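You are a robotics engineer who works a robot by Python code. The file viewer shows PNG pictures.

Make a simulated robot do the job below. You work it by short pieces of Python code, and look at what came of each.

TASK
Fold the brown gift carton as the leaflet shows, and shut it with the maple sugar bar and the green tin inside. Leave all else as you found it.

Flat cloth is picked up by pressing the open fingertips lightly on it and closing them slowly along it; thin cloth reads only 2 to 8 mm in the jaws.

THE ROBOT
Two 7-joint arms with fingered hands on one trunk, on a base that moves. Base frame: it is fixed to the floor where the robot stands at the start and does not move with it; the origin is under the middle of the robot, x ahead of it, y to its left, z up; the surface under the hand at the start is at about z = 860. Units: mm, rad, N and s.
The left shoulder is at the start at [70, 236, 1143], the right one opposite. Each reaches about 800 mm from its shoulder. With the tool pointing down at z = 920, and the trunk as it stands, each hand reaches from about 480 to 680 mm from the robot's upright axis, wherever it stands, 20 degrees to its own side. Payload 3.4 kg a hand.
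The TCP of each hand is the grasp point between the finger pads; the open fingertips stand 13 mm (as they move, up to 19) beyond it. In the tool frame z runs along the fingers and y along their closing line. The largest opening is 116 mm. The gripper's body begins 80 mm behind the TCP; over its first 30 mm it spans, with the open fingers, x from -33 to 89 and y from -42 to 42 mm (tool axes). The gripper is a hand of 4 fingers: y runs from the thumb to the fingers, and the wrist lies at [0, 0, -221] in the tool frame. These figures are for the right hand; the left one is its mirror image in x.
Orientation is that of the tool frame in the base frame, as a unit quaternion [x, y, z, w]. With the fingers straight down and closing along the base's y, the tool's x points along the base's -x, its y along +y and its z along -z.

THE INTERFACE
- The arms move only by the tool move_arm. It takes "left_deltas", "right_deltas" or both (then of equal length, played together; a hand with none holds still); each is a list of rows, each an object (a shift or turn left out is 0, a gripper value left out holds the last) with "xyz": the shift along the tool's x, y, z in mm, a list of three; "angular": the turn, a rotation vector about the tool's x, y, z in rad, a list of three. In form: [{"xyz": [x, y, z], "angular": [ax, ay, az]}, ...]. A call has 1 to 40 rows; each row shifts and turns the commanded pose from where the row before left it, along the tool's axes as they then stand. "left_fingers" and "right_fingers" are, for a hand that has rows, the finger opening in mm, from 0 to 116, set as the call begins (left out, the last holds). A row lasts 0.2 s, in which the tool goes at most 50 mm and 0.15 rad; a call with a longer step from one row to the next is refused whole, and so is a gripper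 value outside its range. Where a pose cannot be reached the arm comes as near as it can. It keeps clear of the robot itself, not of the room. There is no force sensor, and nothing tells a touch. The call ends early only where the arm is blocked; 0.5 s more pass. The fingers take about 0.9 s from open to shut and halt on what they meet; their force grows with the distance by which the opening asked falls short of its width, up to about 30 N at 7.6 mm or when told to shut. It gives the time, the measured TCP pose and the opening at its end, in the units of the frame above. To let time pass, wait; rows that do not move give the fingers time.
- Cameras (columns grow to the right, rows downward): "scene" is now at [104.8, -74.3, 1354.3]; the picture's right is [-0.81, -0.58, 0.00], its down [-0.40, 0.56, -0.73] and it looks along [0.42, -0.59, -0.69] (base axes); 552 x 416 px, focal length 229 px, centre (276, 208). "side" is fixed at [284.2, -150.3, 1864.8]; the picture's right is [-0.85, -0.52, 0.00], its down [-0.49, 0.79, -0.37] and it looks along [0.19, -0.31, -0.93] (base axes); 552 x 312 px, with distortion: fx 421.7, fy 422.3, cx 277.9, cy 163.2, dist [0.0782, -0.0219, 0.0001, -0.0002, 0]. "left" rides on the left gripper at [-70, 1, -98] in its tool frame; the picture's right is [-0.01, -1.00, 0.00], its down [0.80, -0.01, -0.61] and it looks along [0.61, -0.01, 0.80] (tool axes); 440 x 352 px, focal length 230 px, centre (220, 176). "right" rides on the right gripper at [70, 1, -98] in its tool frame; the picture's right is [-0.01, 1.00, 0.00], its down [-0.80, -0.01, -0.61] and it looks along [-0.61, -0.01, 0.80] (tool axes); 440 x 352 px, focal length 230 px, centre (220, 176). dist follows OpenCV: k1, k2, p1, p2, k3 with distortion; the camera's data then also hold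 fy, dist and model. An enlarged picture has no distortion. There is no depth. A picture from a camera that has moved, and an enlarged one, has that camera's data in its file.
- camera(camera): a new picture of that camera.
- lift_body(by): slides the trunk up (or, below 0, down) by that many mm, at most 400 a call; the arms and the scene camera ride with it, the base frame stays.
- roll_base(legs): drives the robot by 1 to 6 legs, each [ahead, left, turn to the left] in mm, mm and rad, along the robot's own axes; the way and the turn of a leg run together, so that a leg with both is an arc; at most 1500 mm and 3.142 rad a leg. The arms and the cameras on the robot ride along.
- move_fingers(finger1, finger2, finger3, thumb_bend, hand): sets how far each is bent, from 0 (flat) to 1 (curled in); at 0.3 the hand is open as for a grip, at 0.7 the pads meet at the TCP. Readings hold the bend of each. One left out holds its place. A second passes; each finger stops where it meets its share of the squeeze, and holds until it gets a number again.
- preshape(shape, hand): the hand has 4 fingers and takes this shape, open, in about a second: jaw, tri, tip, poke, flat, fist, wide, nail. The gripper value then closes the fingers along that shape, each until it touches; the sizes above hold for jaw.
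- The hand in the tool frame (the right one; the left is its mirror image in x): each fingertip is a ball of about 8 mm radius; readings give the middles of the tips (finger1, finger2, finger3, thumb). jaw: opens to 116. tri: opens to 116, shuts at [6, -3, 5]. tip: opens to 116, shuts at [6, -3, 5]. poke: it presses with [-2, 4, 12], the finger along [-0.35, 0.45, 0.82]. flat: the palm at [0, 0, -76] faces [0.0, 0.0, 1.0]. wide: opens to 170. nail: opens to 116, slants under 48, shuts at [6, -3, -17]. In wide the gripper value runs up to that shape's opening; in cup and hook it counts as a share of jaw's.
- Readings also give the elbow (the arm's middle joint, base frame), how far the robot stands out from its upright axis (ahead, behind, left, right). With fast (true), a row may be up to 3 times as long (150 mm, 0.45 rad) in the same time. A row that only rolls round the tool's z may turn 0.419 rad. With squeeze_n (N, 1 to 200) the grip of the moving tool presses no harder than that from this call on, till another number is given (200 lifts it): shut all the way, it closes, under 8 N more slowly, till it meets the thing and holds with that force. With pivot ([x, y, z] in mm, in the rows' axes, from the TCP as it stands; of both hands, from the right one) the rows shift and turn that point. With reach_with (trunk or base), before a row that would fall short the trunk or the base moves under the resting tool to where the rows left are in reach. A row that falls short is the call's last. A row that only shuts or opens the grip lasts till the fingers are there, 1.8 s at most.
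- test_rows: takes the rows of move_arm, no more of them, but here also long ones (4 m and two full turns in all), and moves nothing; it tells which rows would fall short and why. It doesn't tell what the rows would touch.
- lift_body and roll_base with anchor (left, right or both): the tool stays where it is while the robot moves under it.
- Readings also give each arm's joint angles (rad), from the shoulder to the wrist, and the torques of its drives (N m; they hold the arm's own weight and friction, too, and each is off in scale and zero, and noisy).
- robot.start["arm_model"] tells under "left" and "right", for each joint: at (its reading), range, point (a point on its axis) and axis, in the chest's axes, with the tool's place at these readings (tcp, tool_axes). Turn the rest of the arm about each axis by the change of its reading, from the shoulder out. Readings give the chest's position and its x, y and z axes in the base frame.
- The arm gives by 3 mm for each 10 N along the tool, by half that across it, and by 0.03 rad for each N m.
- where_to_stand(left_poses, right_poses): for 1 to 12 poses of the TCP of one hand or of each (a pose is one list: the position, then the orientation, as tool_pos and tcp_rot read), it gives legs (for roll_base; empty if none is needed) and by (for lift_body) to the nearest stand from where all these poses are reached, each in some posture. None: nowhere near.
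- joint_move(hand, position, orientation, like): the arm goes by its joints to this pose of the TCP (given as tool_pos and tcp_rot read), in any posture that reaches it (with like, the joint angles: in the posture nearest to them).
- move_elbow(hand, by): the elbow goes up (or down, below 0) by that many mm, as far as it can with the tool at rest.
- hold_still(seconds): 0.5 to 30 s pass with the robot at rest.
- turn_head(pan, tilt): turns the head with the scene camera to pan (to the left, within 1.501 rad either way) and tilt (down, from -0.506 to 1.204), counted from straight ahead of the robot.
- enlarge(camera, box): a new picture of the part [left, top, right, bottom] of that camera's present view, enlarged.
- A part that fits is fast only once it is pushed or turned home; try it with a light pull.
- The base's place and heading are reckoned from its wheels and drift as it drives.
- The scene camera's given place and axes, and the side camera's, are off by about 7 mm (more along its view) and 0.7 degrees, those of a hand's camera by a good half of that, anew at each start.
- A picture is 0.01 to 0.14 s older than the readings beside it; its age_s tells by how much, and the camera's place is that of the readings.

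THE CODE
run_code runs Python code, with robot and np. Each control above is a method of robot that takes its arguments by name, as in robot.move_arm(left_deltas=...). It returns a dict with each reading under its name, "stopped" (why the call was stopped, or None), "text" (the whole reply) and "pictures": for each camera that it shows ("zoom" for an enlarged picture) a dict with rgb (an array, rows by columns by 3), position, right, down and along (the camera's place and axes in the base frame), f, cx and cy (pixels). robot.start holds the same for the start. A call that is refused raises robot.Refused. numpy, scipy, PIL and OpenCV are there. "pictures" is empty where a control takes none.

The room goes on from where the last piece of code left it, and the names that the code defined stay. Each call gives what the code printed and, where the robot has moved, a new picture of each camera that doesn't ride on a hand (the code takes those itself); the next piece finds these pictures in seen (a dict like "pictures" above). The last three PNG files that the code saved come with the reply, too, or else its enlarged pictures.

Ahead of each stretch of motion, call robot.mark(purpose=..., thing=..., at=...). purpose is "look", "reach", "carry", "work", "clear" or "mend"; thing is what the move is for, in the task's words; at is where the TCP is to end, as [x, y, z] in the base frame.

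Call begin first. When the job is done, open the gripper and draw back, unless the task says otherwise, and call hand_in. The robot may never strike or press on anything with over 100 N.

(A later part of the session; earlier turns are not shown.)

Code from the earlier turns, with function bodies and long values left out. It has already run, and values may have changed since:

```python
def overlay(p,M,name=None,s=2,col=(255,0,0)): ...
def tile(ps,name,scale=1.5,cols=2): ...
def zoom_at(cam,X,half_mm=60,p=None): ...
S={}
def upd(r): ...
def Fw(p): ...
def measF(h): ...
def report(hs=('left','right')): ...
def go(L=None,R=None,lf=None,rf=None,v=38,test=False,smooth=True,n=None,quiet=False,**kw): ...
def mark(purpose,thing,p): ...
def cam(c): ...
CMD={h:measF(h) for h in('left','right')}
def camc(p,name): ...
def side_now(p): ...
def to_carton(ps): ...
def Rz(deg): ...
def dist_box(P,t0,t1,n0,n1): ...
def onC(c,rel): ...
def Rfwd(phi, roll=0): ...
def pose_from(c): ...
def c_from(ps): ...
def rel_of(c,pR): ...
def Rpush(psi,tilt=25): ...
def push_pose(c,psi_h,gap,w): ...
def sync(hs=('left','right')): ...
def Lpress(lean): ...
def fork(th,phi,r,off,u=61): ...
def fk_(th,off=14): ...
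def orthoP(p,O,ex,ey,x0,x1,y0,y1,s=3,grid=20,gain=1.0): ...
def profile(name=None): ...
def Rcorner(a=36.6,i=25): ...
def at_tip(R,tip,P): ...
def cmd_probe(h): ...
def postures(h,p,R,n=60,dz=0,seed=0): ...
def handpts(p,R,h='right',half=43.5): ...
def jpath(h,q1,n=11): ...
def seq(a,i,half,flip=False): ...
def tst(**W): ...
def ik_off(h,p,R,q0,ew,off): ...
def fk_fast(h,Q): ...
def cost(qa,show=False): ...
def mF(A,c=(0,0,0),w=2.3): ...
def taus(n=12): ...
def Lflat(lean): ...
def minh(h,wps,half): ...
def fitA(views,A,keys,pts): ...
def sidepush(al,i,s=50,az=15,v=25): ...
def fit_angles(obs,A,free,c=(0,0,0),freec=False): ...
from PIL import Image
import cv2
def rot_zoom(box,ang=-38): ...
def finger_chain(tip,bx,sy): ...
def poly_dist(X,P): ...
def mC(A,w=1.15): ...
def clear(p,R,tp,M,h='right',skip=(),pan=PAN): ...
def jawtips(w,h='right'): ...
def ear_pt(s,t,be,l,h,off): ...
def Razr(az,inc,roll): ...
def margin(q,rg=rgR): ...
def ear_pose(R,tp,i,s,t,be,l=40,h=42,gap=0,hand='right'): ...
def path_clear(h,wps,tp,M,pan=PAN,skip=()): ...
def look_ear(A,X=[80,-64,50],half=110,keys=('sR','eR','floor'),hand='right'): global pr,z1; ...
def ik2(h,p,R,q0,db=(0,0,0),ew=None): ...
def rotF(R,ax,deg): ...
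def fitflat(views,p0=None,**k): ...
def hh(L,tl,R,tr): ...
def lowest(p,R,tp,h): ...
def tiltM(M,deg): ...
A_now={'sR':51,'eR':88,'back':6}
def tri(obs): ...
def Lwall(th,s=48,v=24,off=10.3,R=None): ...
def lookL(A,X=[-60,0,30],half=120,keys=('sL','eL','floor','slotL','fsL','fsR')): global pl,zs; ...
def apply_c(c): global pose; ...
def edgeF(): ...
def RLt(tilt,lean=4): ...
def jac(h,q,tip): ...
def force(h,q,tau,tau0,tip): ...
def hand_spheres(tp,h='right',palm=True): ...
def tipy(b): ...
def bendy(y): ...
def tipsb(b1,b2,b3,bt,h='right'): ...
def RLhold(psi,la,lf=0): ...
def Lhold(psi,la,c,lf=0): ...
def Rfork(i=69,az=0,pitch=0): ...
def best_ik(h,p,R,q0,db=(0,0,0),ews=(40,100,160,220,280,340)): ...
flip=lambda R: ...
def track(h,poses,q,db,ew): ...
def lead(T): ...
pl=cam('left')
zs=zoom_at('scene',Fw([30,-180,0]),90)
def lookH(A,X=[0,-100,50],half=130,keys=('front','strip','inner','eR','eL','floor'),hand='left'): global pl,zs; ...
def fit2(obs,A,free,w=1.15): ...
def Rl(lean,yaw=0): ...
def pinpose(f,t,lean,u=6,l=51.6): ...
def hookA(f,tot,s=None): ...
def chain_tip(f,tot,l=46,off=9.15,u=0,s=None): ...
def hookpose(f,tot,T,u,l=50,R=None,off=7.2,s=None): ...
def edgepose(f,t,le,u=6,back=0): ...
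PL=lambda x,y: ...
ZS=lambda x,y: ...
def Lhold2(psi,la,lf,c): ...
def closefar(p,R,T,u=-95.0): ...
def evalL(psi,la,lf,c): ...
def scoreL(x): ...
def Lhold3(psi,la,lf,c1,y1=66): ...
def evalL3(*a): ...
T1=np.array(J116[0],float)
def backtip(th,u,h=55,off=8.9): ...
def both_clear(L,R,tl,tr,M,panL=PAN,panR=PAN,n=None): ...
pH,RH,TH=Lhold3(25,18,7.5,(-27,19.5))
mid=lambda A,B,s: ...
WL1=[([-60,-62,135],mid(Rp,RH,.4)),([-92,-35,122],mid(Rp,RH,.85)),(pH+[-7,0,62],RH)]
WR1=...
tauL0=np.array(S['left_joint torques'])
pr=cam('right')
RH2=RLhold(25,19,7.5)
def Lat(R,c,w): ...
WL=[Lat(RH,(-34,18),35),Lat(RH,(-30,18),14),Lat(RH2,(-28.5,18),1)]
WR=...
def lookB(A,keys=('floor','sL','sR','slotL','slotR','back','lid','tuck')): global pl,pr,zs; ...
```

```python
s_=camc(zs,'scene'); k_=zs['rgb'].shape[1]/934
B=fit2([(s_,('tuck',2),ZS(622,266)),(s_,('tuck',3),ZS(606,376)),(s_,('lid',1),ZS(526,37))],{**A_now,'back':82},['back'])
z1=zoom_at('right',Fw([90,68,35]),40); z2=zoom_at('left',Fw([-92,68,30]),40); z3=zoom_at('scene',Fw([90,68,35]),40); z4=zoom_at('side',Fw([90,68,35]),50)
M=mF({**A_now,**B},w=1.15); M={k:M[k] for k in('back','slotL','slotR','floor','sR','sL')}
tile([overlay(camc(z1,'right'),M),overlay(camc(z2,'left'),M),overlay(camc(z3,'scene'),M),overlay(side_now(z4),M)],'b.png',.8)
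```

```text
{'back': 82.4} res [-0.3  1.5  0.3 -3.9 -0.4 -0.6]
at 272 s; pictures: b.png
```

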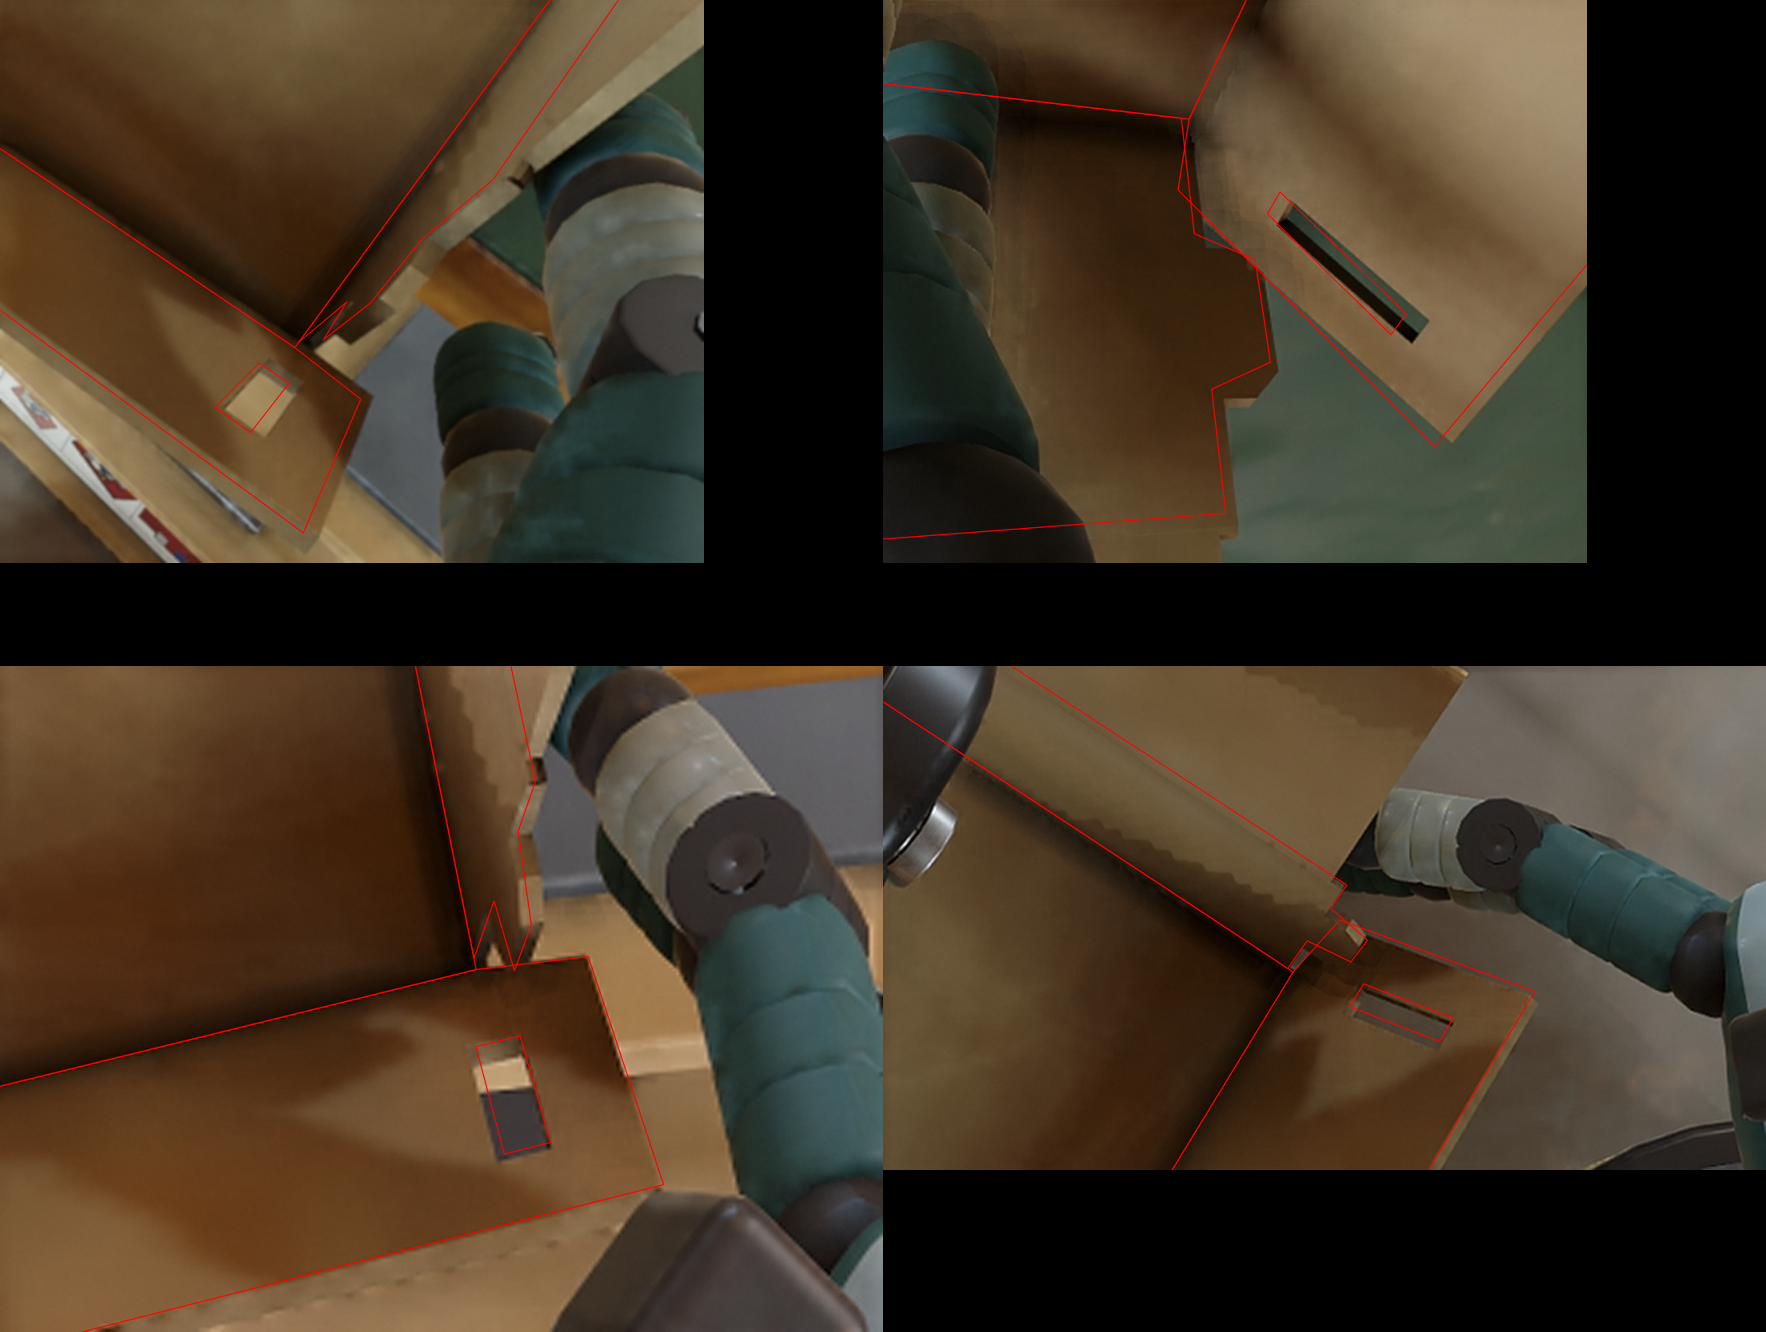

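```python
p,R_=CMD['right']; mark('work','gift carton back wall',p+[0,-7.8,0])
r=go(R=[(p+[0,-7.8,0],R_)],n=3)
lookB({'back':90})
def corners(A):
    z1=zoom_at('right',Fw([90,68,35]),40); z2=zoom_at('left',Fw([-92,68,30]),40); z3=zoom_at('scene',Fw([90,68,35]),40); z4=zoom_at('scene',Fw([-90,68,35]),40)
    M=mF({**A_now,**A},w=1.15); M={k:M[k] for k in('back','slotL','slotR')}
    tile([overlay(camc(z1,'right'),M),overlay(camc(z2,'left'),M),overlay(camc(z3,'scene'),M),overlay(camc(z4,'scene'),M)],'b.png',.8)
corners({'back':90})
```

```text
t 272.6 3 rows
right pos [118.1  31.   42.6] err [0.8 1.1 2.4] rot [-0.18  0.29 -0.2 ] w 116.1 bend [0.3, 0.3, 0.3, 0.28] elbow [412. 409. 224.]
   tips [[65.7, 73.1, 56.5], [80.4, 85.3, 23.7], [162.7, -17.4, 23.8], [149.2, -28.5, 56.0]]
   q [-0.044, 0.689, -1.269, 2.096, -0.595, -0.527, 2.45] tau [1.84, -0.09, 0.04, 5.72, -0.2, 0.84, -0.12]
at 273 s; pictures: scene, side, a.png, b.png
```

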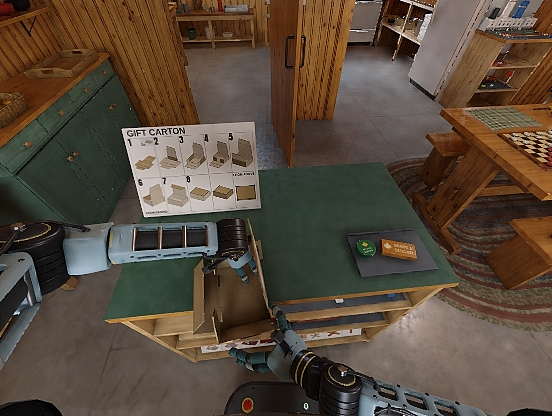

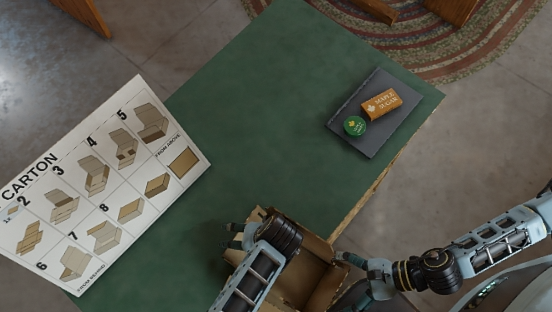

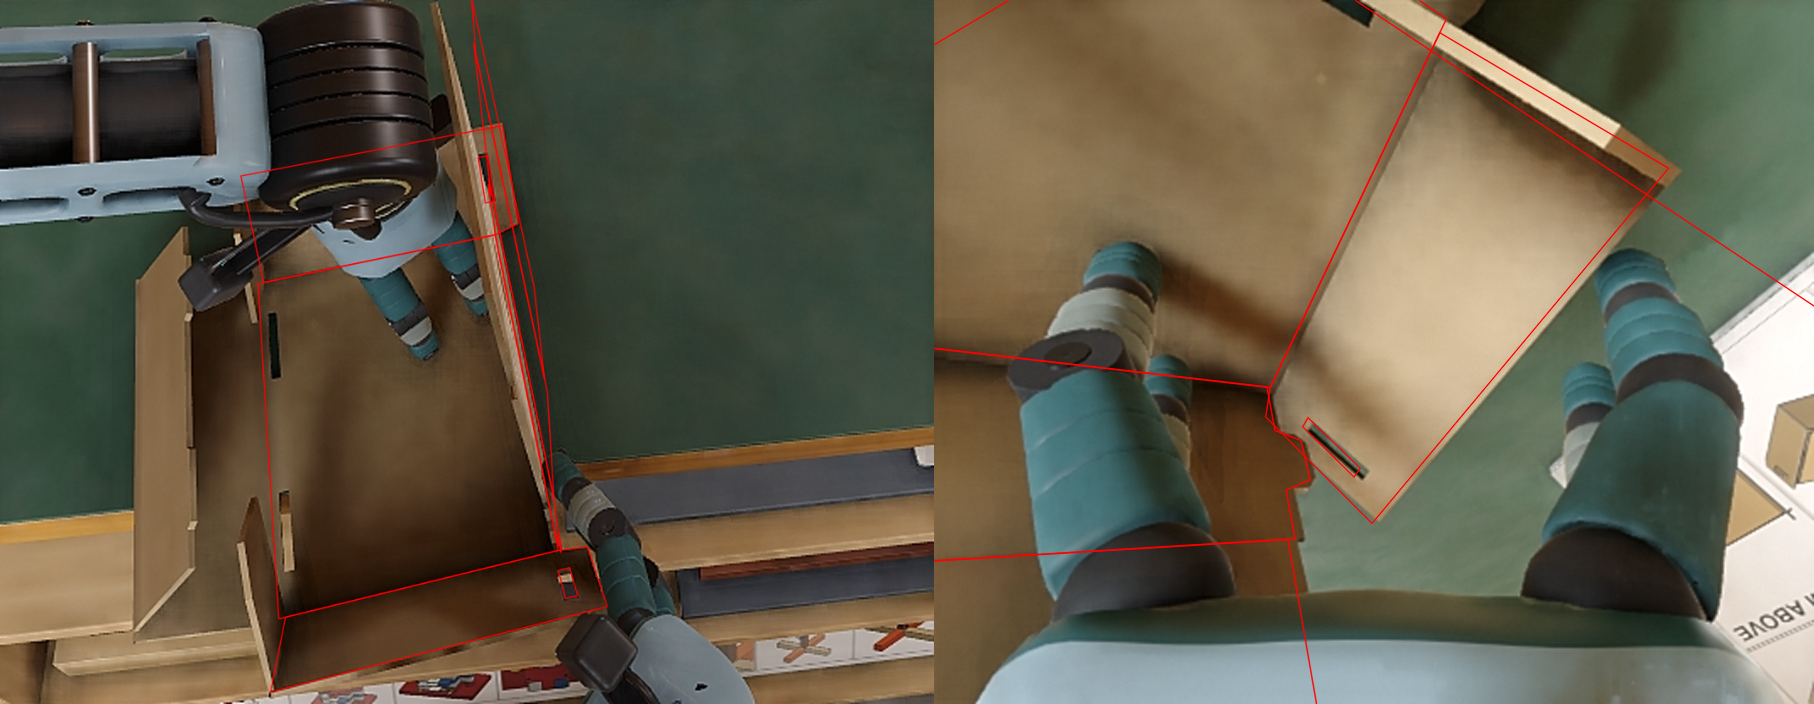

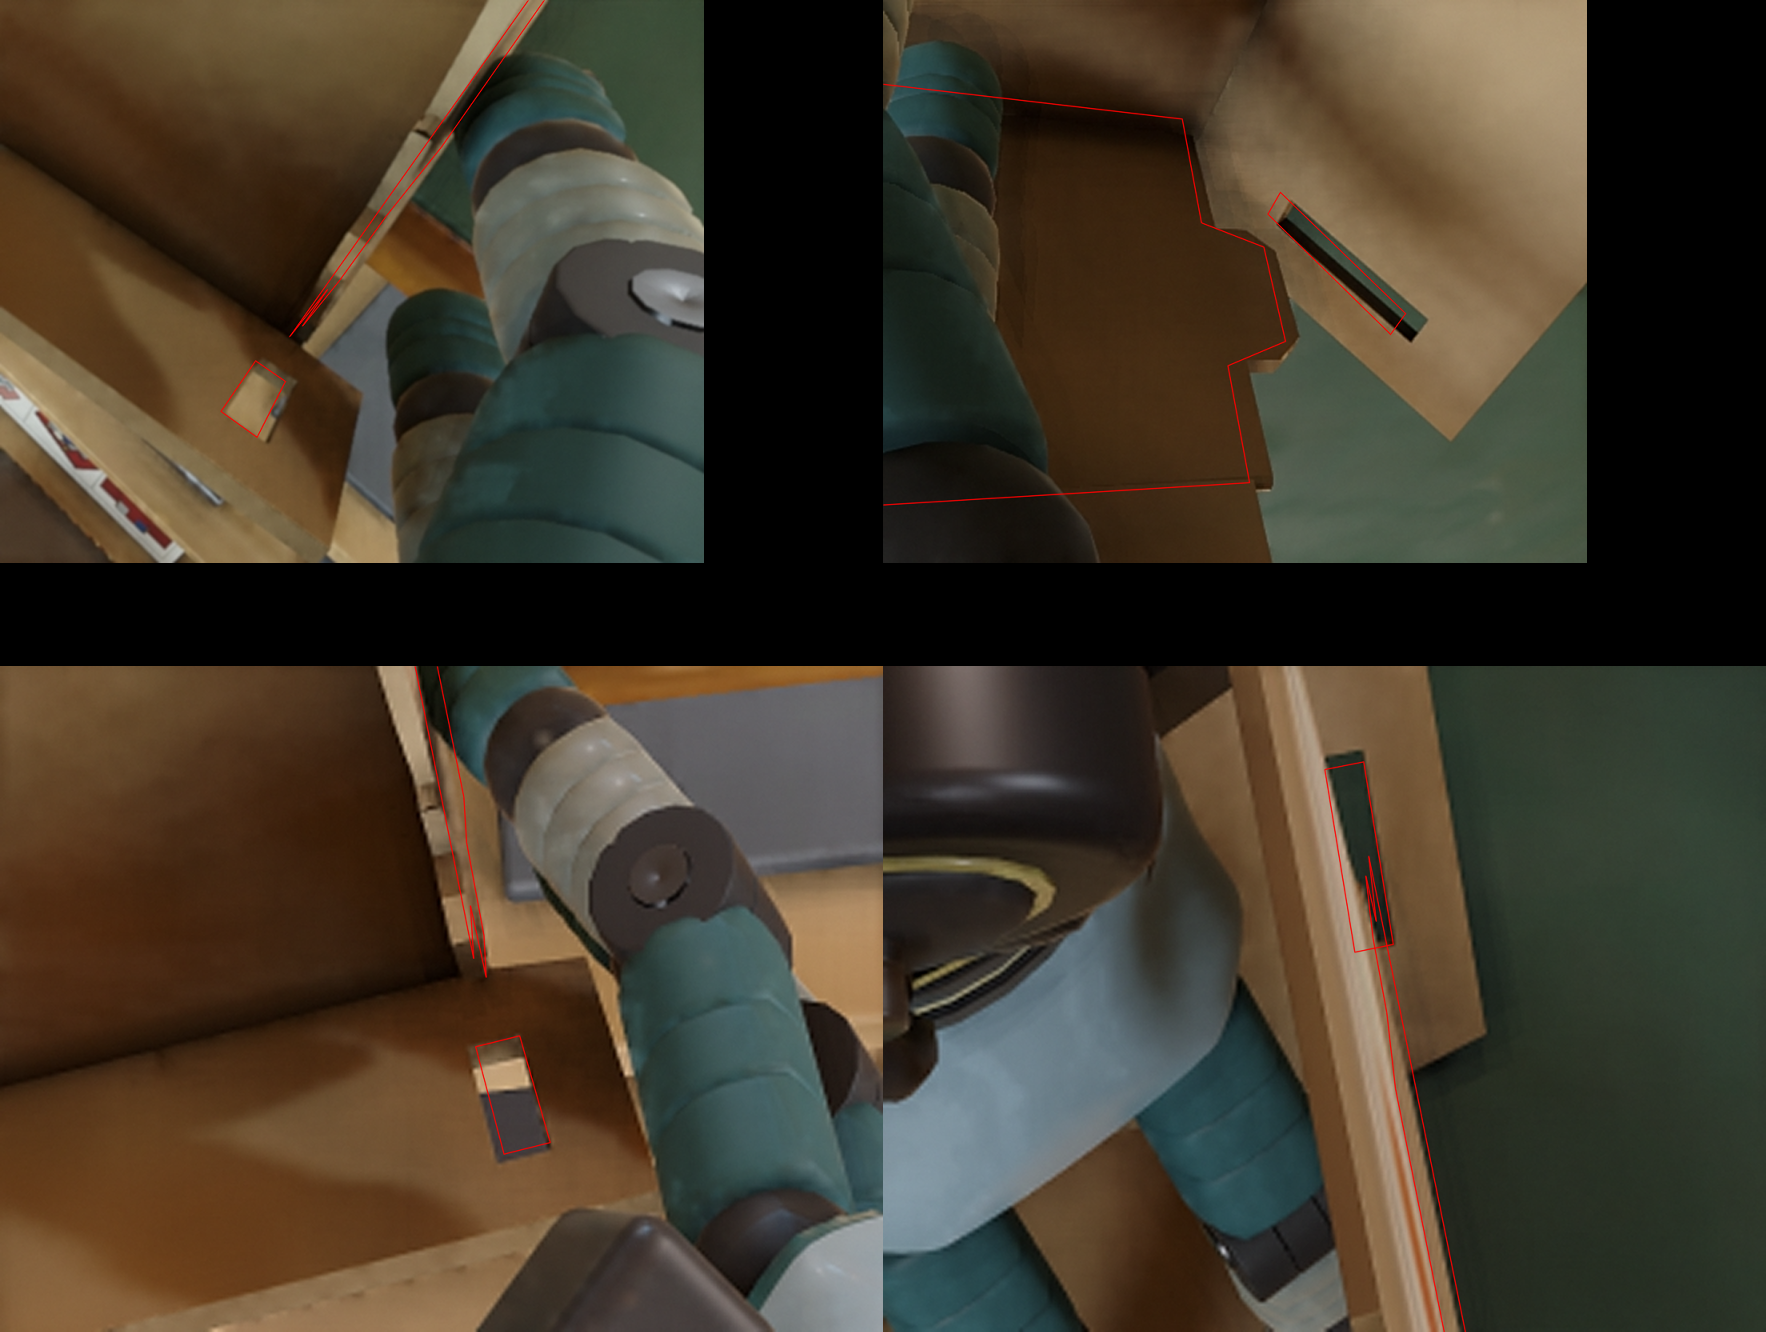

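```python
p,R_=CMD['right']; mark('work','gift carton back wall',p+[0,2.8,0])
r=go(R=[(p+[0,2.8,0],R_)],n=2)
lookB({'back':90}); corners({'back':90})
```

```text
t 273.6 2 rows
right pos [118.   33.1  42. ] err [0.7 0.3 1.8] rot [-0.18  0.29 -0.2 ] w 115.7 bend [0.31, 0.3, 0.3, 0.28] elbow [411. 414. 226.]
   tips [[66.1, 74.7, 55.5], [80.3, 87.4, 23.1], [162.6, -15.3, 23.2], [149.1, -26.4, 55.4]]
   q [-0.042, 0.698, -1.267, 2.1, -0.59, -0.52, 2.45] tau [1.21, 0.95, 0.34, 5.78, -0.22, 0.89, -0.08]
at 274 s; pictures: scene, side, a.png, b.png
```

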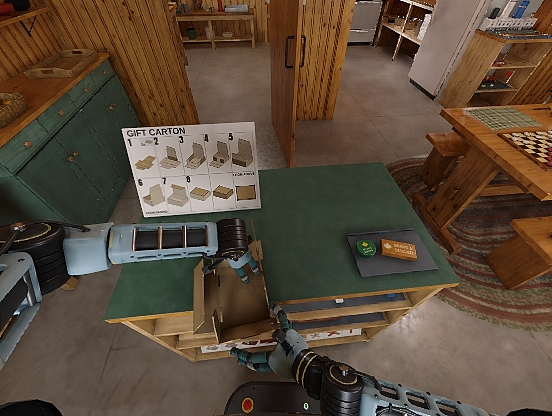

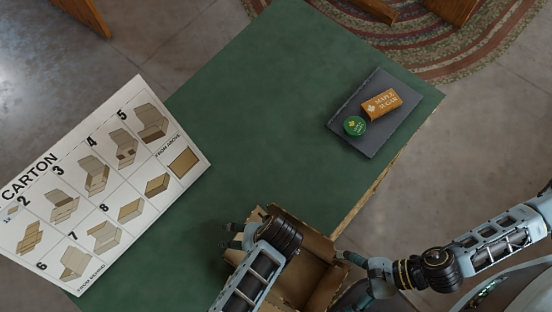

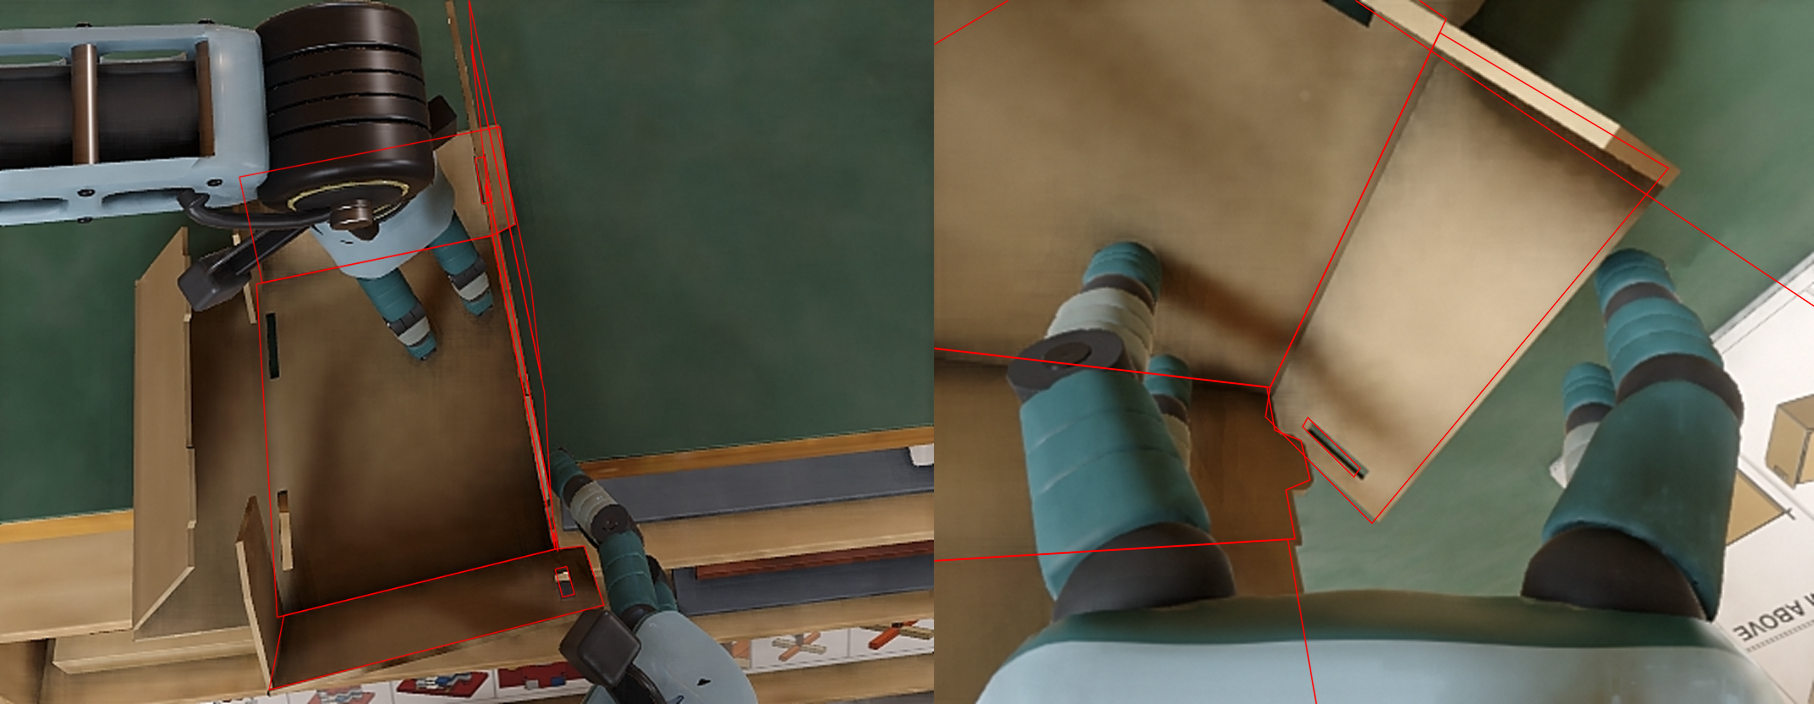

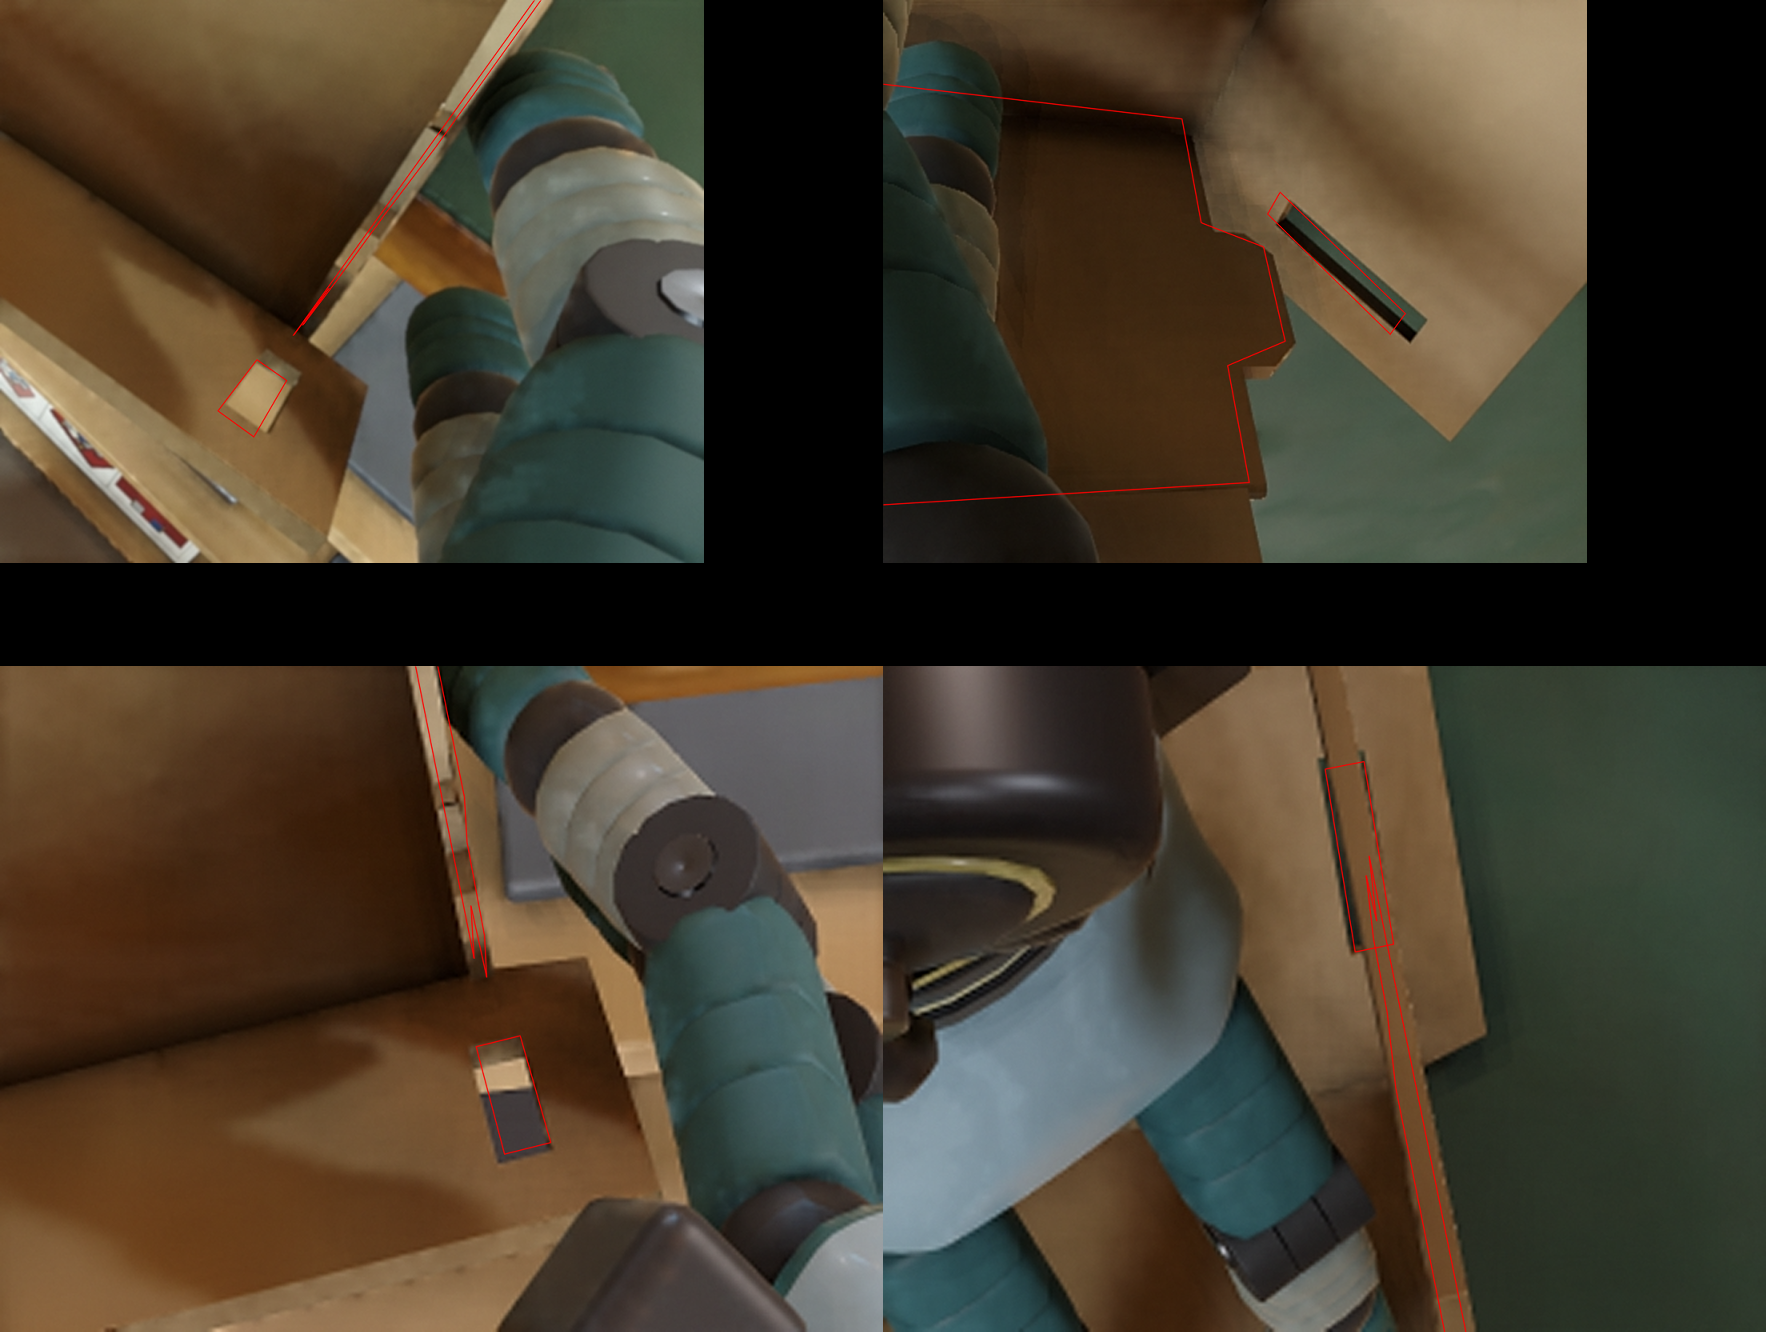

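```python
pL,RLm=measF('left'); T=np.array(S['left_fingertips']); Tc=closefar(pL,RLm,T,-94.5); print(T,Tc,pL+Tc@RLm.T,bendy(-Tc[3,1]))
bt=round(bendy(-Tc[3,1]),3)
mark('work','gift carton left side wall',pL)
r=upd(robot.move_fingers(thumb_bend=bt,hand='left')); report()
lookB({'back':90,'sL':90}); corners({'back':90,'sL':90})
```

```text
[[-19.   66.2   4.9]
 [ 19.   66.4   4.7]
 [ 19.  -66.7   3.7]
 [-19.2 -66.3   4.4]] [[-19.     66.2     4.9  ]
 [ 19.     66.4     4.7  ]
 [ 19.      6.124   3.7  ]
 [-19.2   -12.436   4.4  ]] [[-27.951  18.774  10.796]
 [-43.623  53.036  15.754]
 [-94.5    26.702  34.523]
 [-94.5   -15.774  34.496]] 0.6727013628487576
left pos [-92.1   6.9  33.7] err [-2.   0.6  4.3] rot [ 0.29 -1.35 -0.7 ] w 61.1 bend [0.13, 0.3, 0.29, 0.86] elbow [  21. -272.  345.]
   tips [[-14.3, 24.9, 10.1], [-44.8, 52.5, 11.7], [-157.9, -4.6, 52.7], [-78.8, -7.4, 34.5]]
   q [1.127, 0.597, -1.724, 1.777, -2.381, 1.286, 2.063] tau [4.4, -1.74, 4.78, 2.38, 0.61, -0.87, 0.41]
right pos [117.1  33.6  42.1] err [-0.2  0.8  1.9] rot [-0.11  0.21 -0.33] w 116.2 bend [0.29, 0.3, 0.3, 0.28] elbow [416. 415. 223.]
   tips [[65.3, 78.1, 56.8], [79.5, 88.0, 23.2], [161.6, -14.9, 23.3], [148.0, -26.0, 55.4]]
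   q [-0.049, 0.7, -1.264, 2.101, -0.599, -0.524, 2.456] tau [1.77, -0.26, 0.62, 6.78, -0.48, 1.01, -0.12]
at 275 s; pictures: scene, side, a.png, b.png
```

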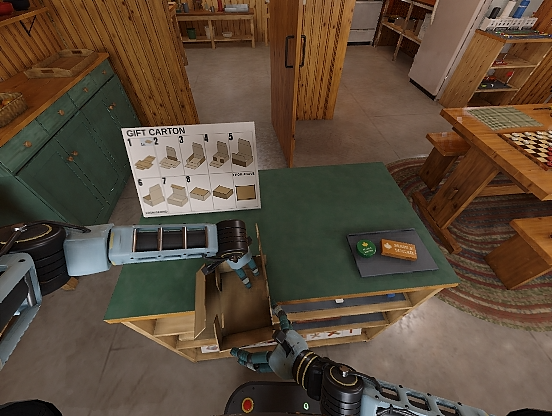

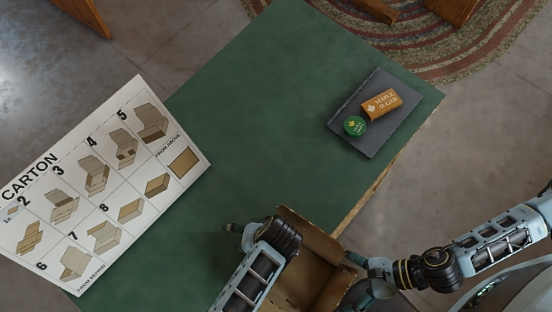

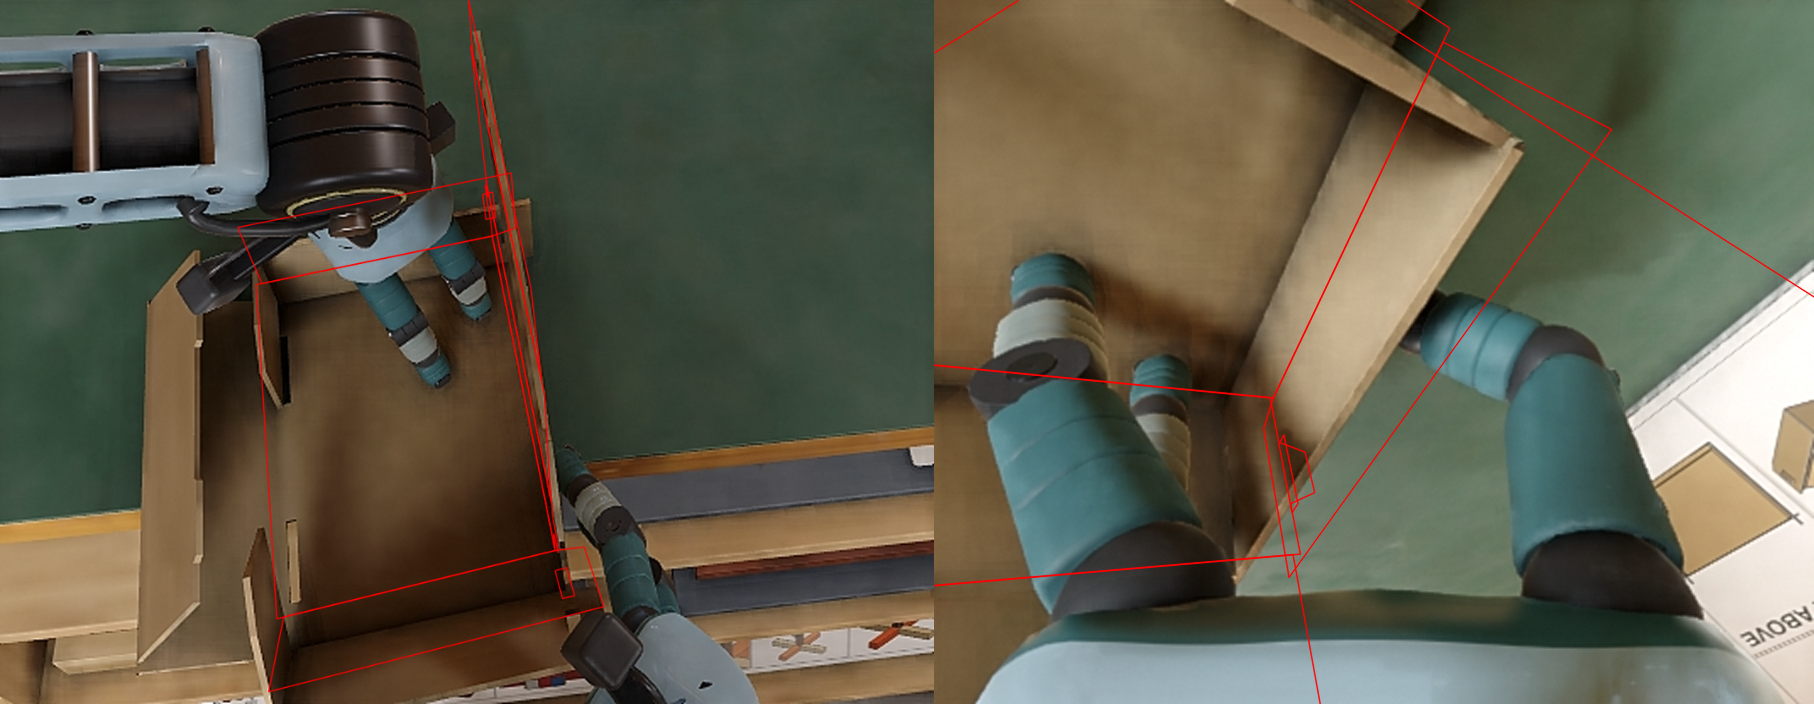

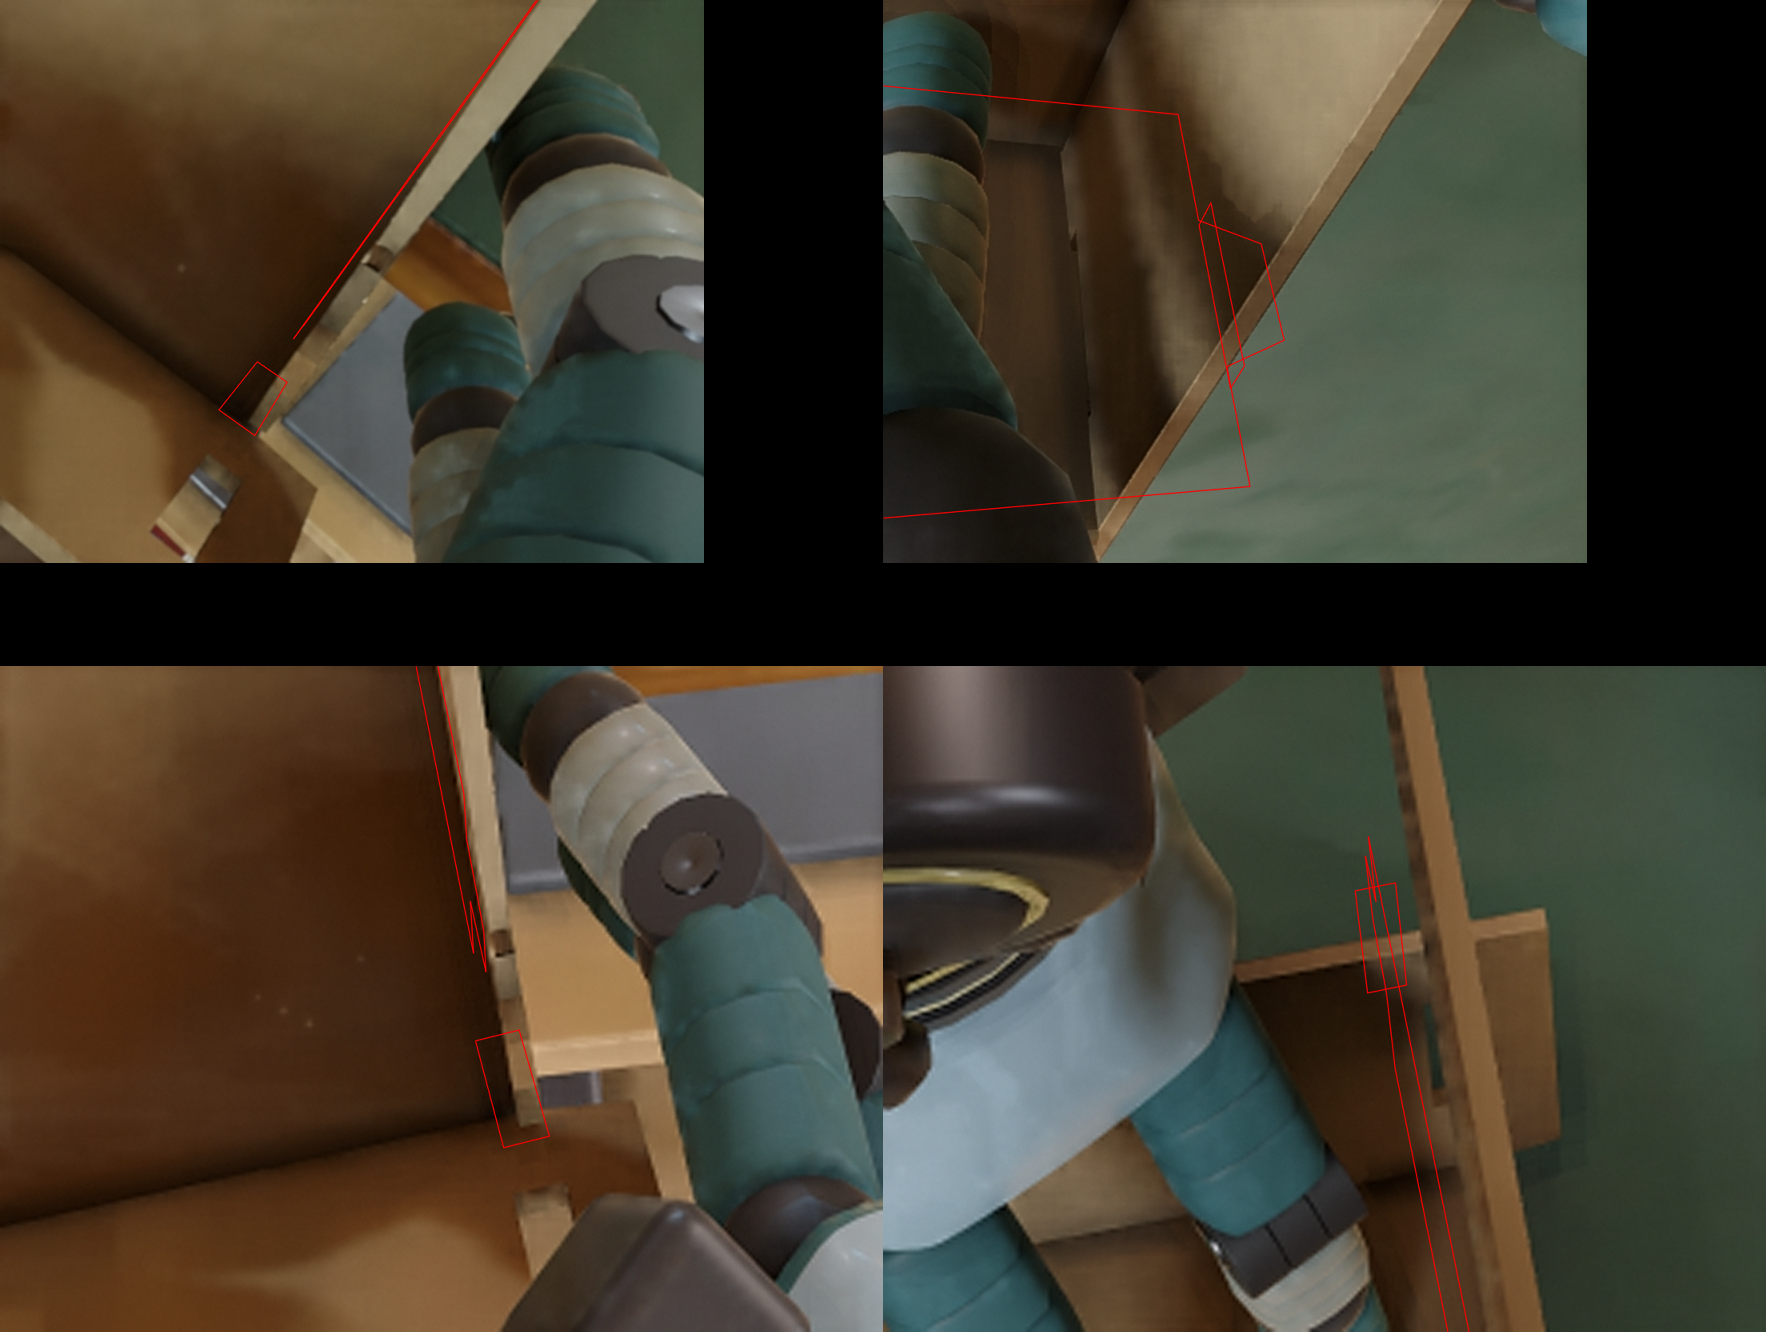

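```python
s_=camc(zs,'scene'); k_=zs['rgb'].shape[1]/934; q=camc(pl,'left')
obs=[(s_,('front',2),ZS(139,663)),(s_,('front',1),ZS(149,303)),(s_,('inner',10),ZS(199,603)),(s_,('sL',2),ZS(530,200)),(q,('sL',1),PL(1520,144)),(q,('floor',3),PL(1228,399)),(s_,('floor',1),ZS(286,650))]
x=fit_angles(obs,{**A_now,'back':90,'sL':90},[],freec=True)
```

```text
{} [15.9  4.4  1.2] res [ 0.3  4.  -0.6 -3.7  1.  -1.4 -0.5 -1.   0.9 -1.3 -1.2  3.3 -1.   0.3]
at 275 s; pictures: none, as the robot has not moved
```

```python
apply_c((15.9,4.4,1.2)); A_now.update(back=90,sL=90,eL=90)
print(edgeF())
lookB({},keys=('floor','sL','sR','slotL','slotR','back','front','inner','eL','eR','fsL','fsR'))
z1=zoom_at('scene',Fw([70,-70,20]),70); z2=zoom_at('scene',Fw([-70,-70,20]),70); z3=zoom_at('side',Fw([60,20,30]),90); z4=zoom_at('right',Fw([40,-60,10]),70)
M=mF(A_now,w=1.15); M={k:M[k] for k in('floor','sL','sR','slotR','back','front','inner','eL','eR')}
tile([overlay(camc(z1,'scene'),M),overlay(camc(z2,'scene'),M),overlay(side_now(z3),M),overlay(camc(z4,'right'),M)],'b.png',.8)
report()
```

```text
(np.float64(21.656992901059), np.float64(0.10006025133390667))
left pos [-108.     0.3   33.7] err [-2.   0.6  4.3] rot [ 0.32 -1.35 -0.7 ] w 61.1 bend [0.13, 0.3, 0.29, 0.86] elbow [  11. -277.  345.]
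   tips [[-30.7, 19.8, 10.1], [-61.7, 46.8, 11.7], [-173.5, -12.7, 52.7], [-94.4, -13.8, 34.5]]
   q [1.127, 0.597, -1.724, 1.777, -2.381, 1.286, 2.063] tau [4.4, -1.74, 4.78, 2.38, 0.61, -0.87, 0.41]
right pos [100.5  31.3  42.1] err [-0.2  0.8  1.9] rot [-0.11  0.21 -0.33] w 116.2 bend [0.29, 0.3, 0.3, 0.28] elbow [392. 419. 223.]
   tips [[47.8, 74.7, 56.8], [61.8, 84.9, 23.2], [146.1, -16.2, 23.3], [132.7, -27.7, 55.4]]
   q [-0.049, 0.7, -1.264, 2.101, -0.599, -0.524, 2.456] tau [1.77, -0.26, 0.62, 6.78, -0.48, 1.01, -0.12]
at 275 s; pictures: a.png, b.png
```

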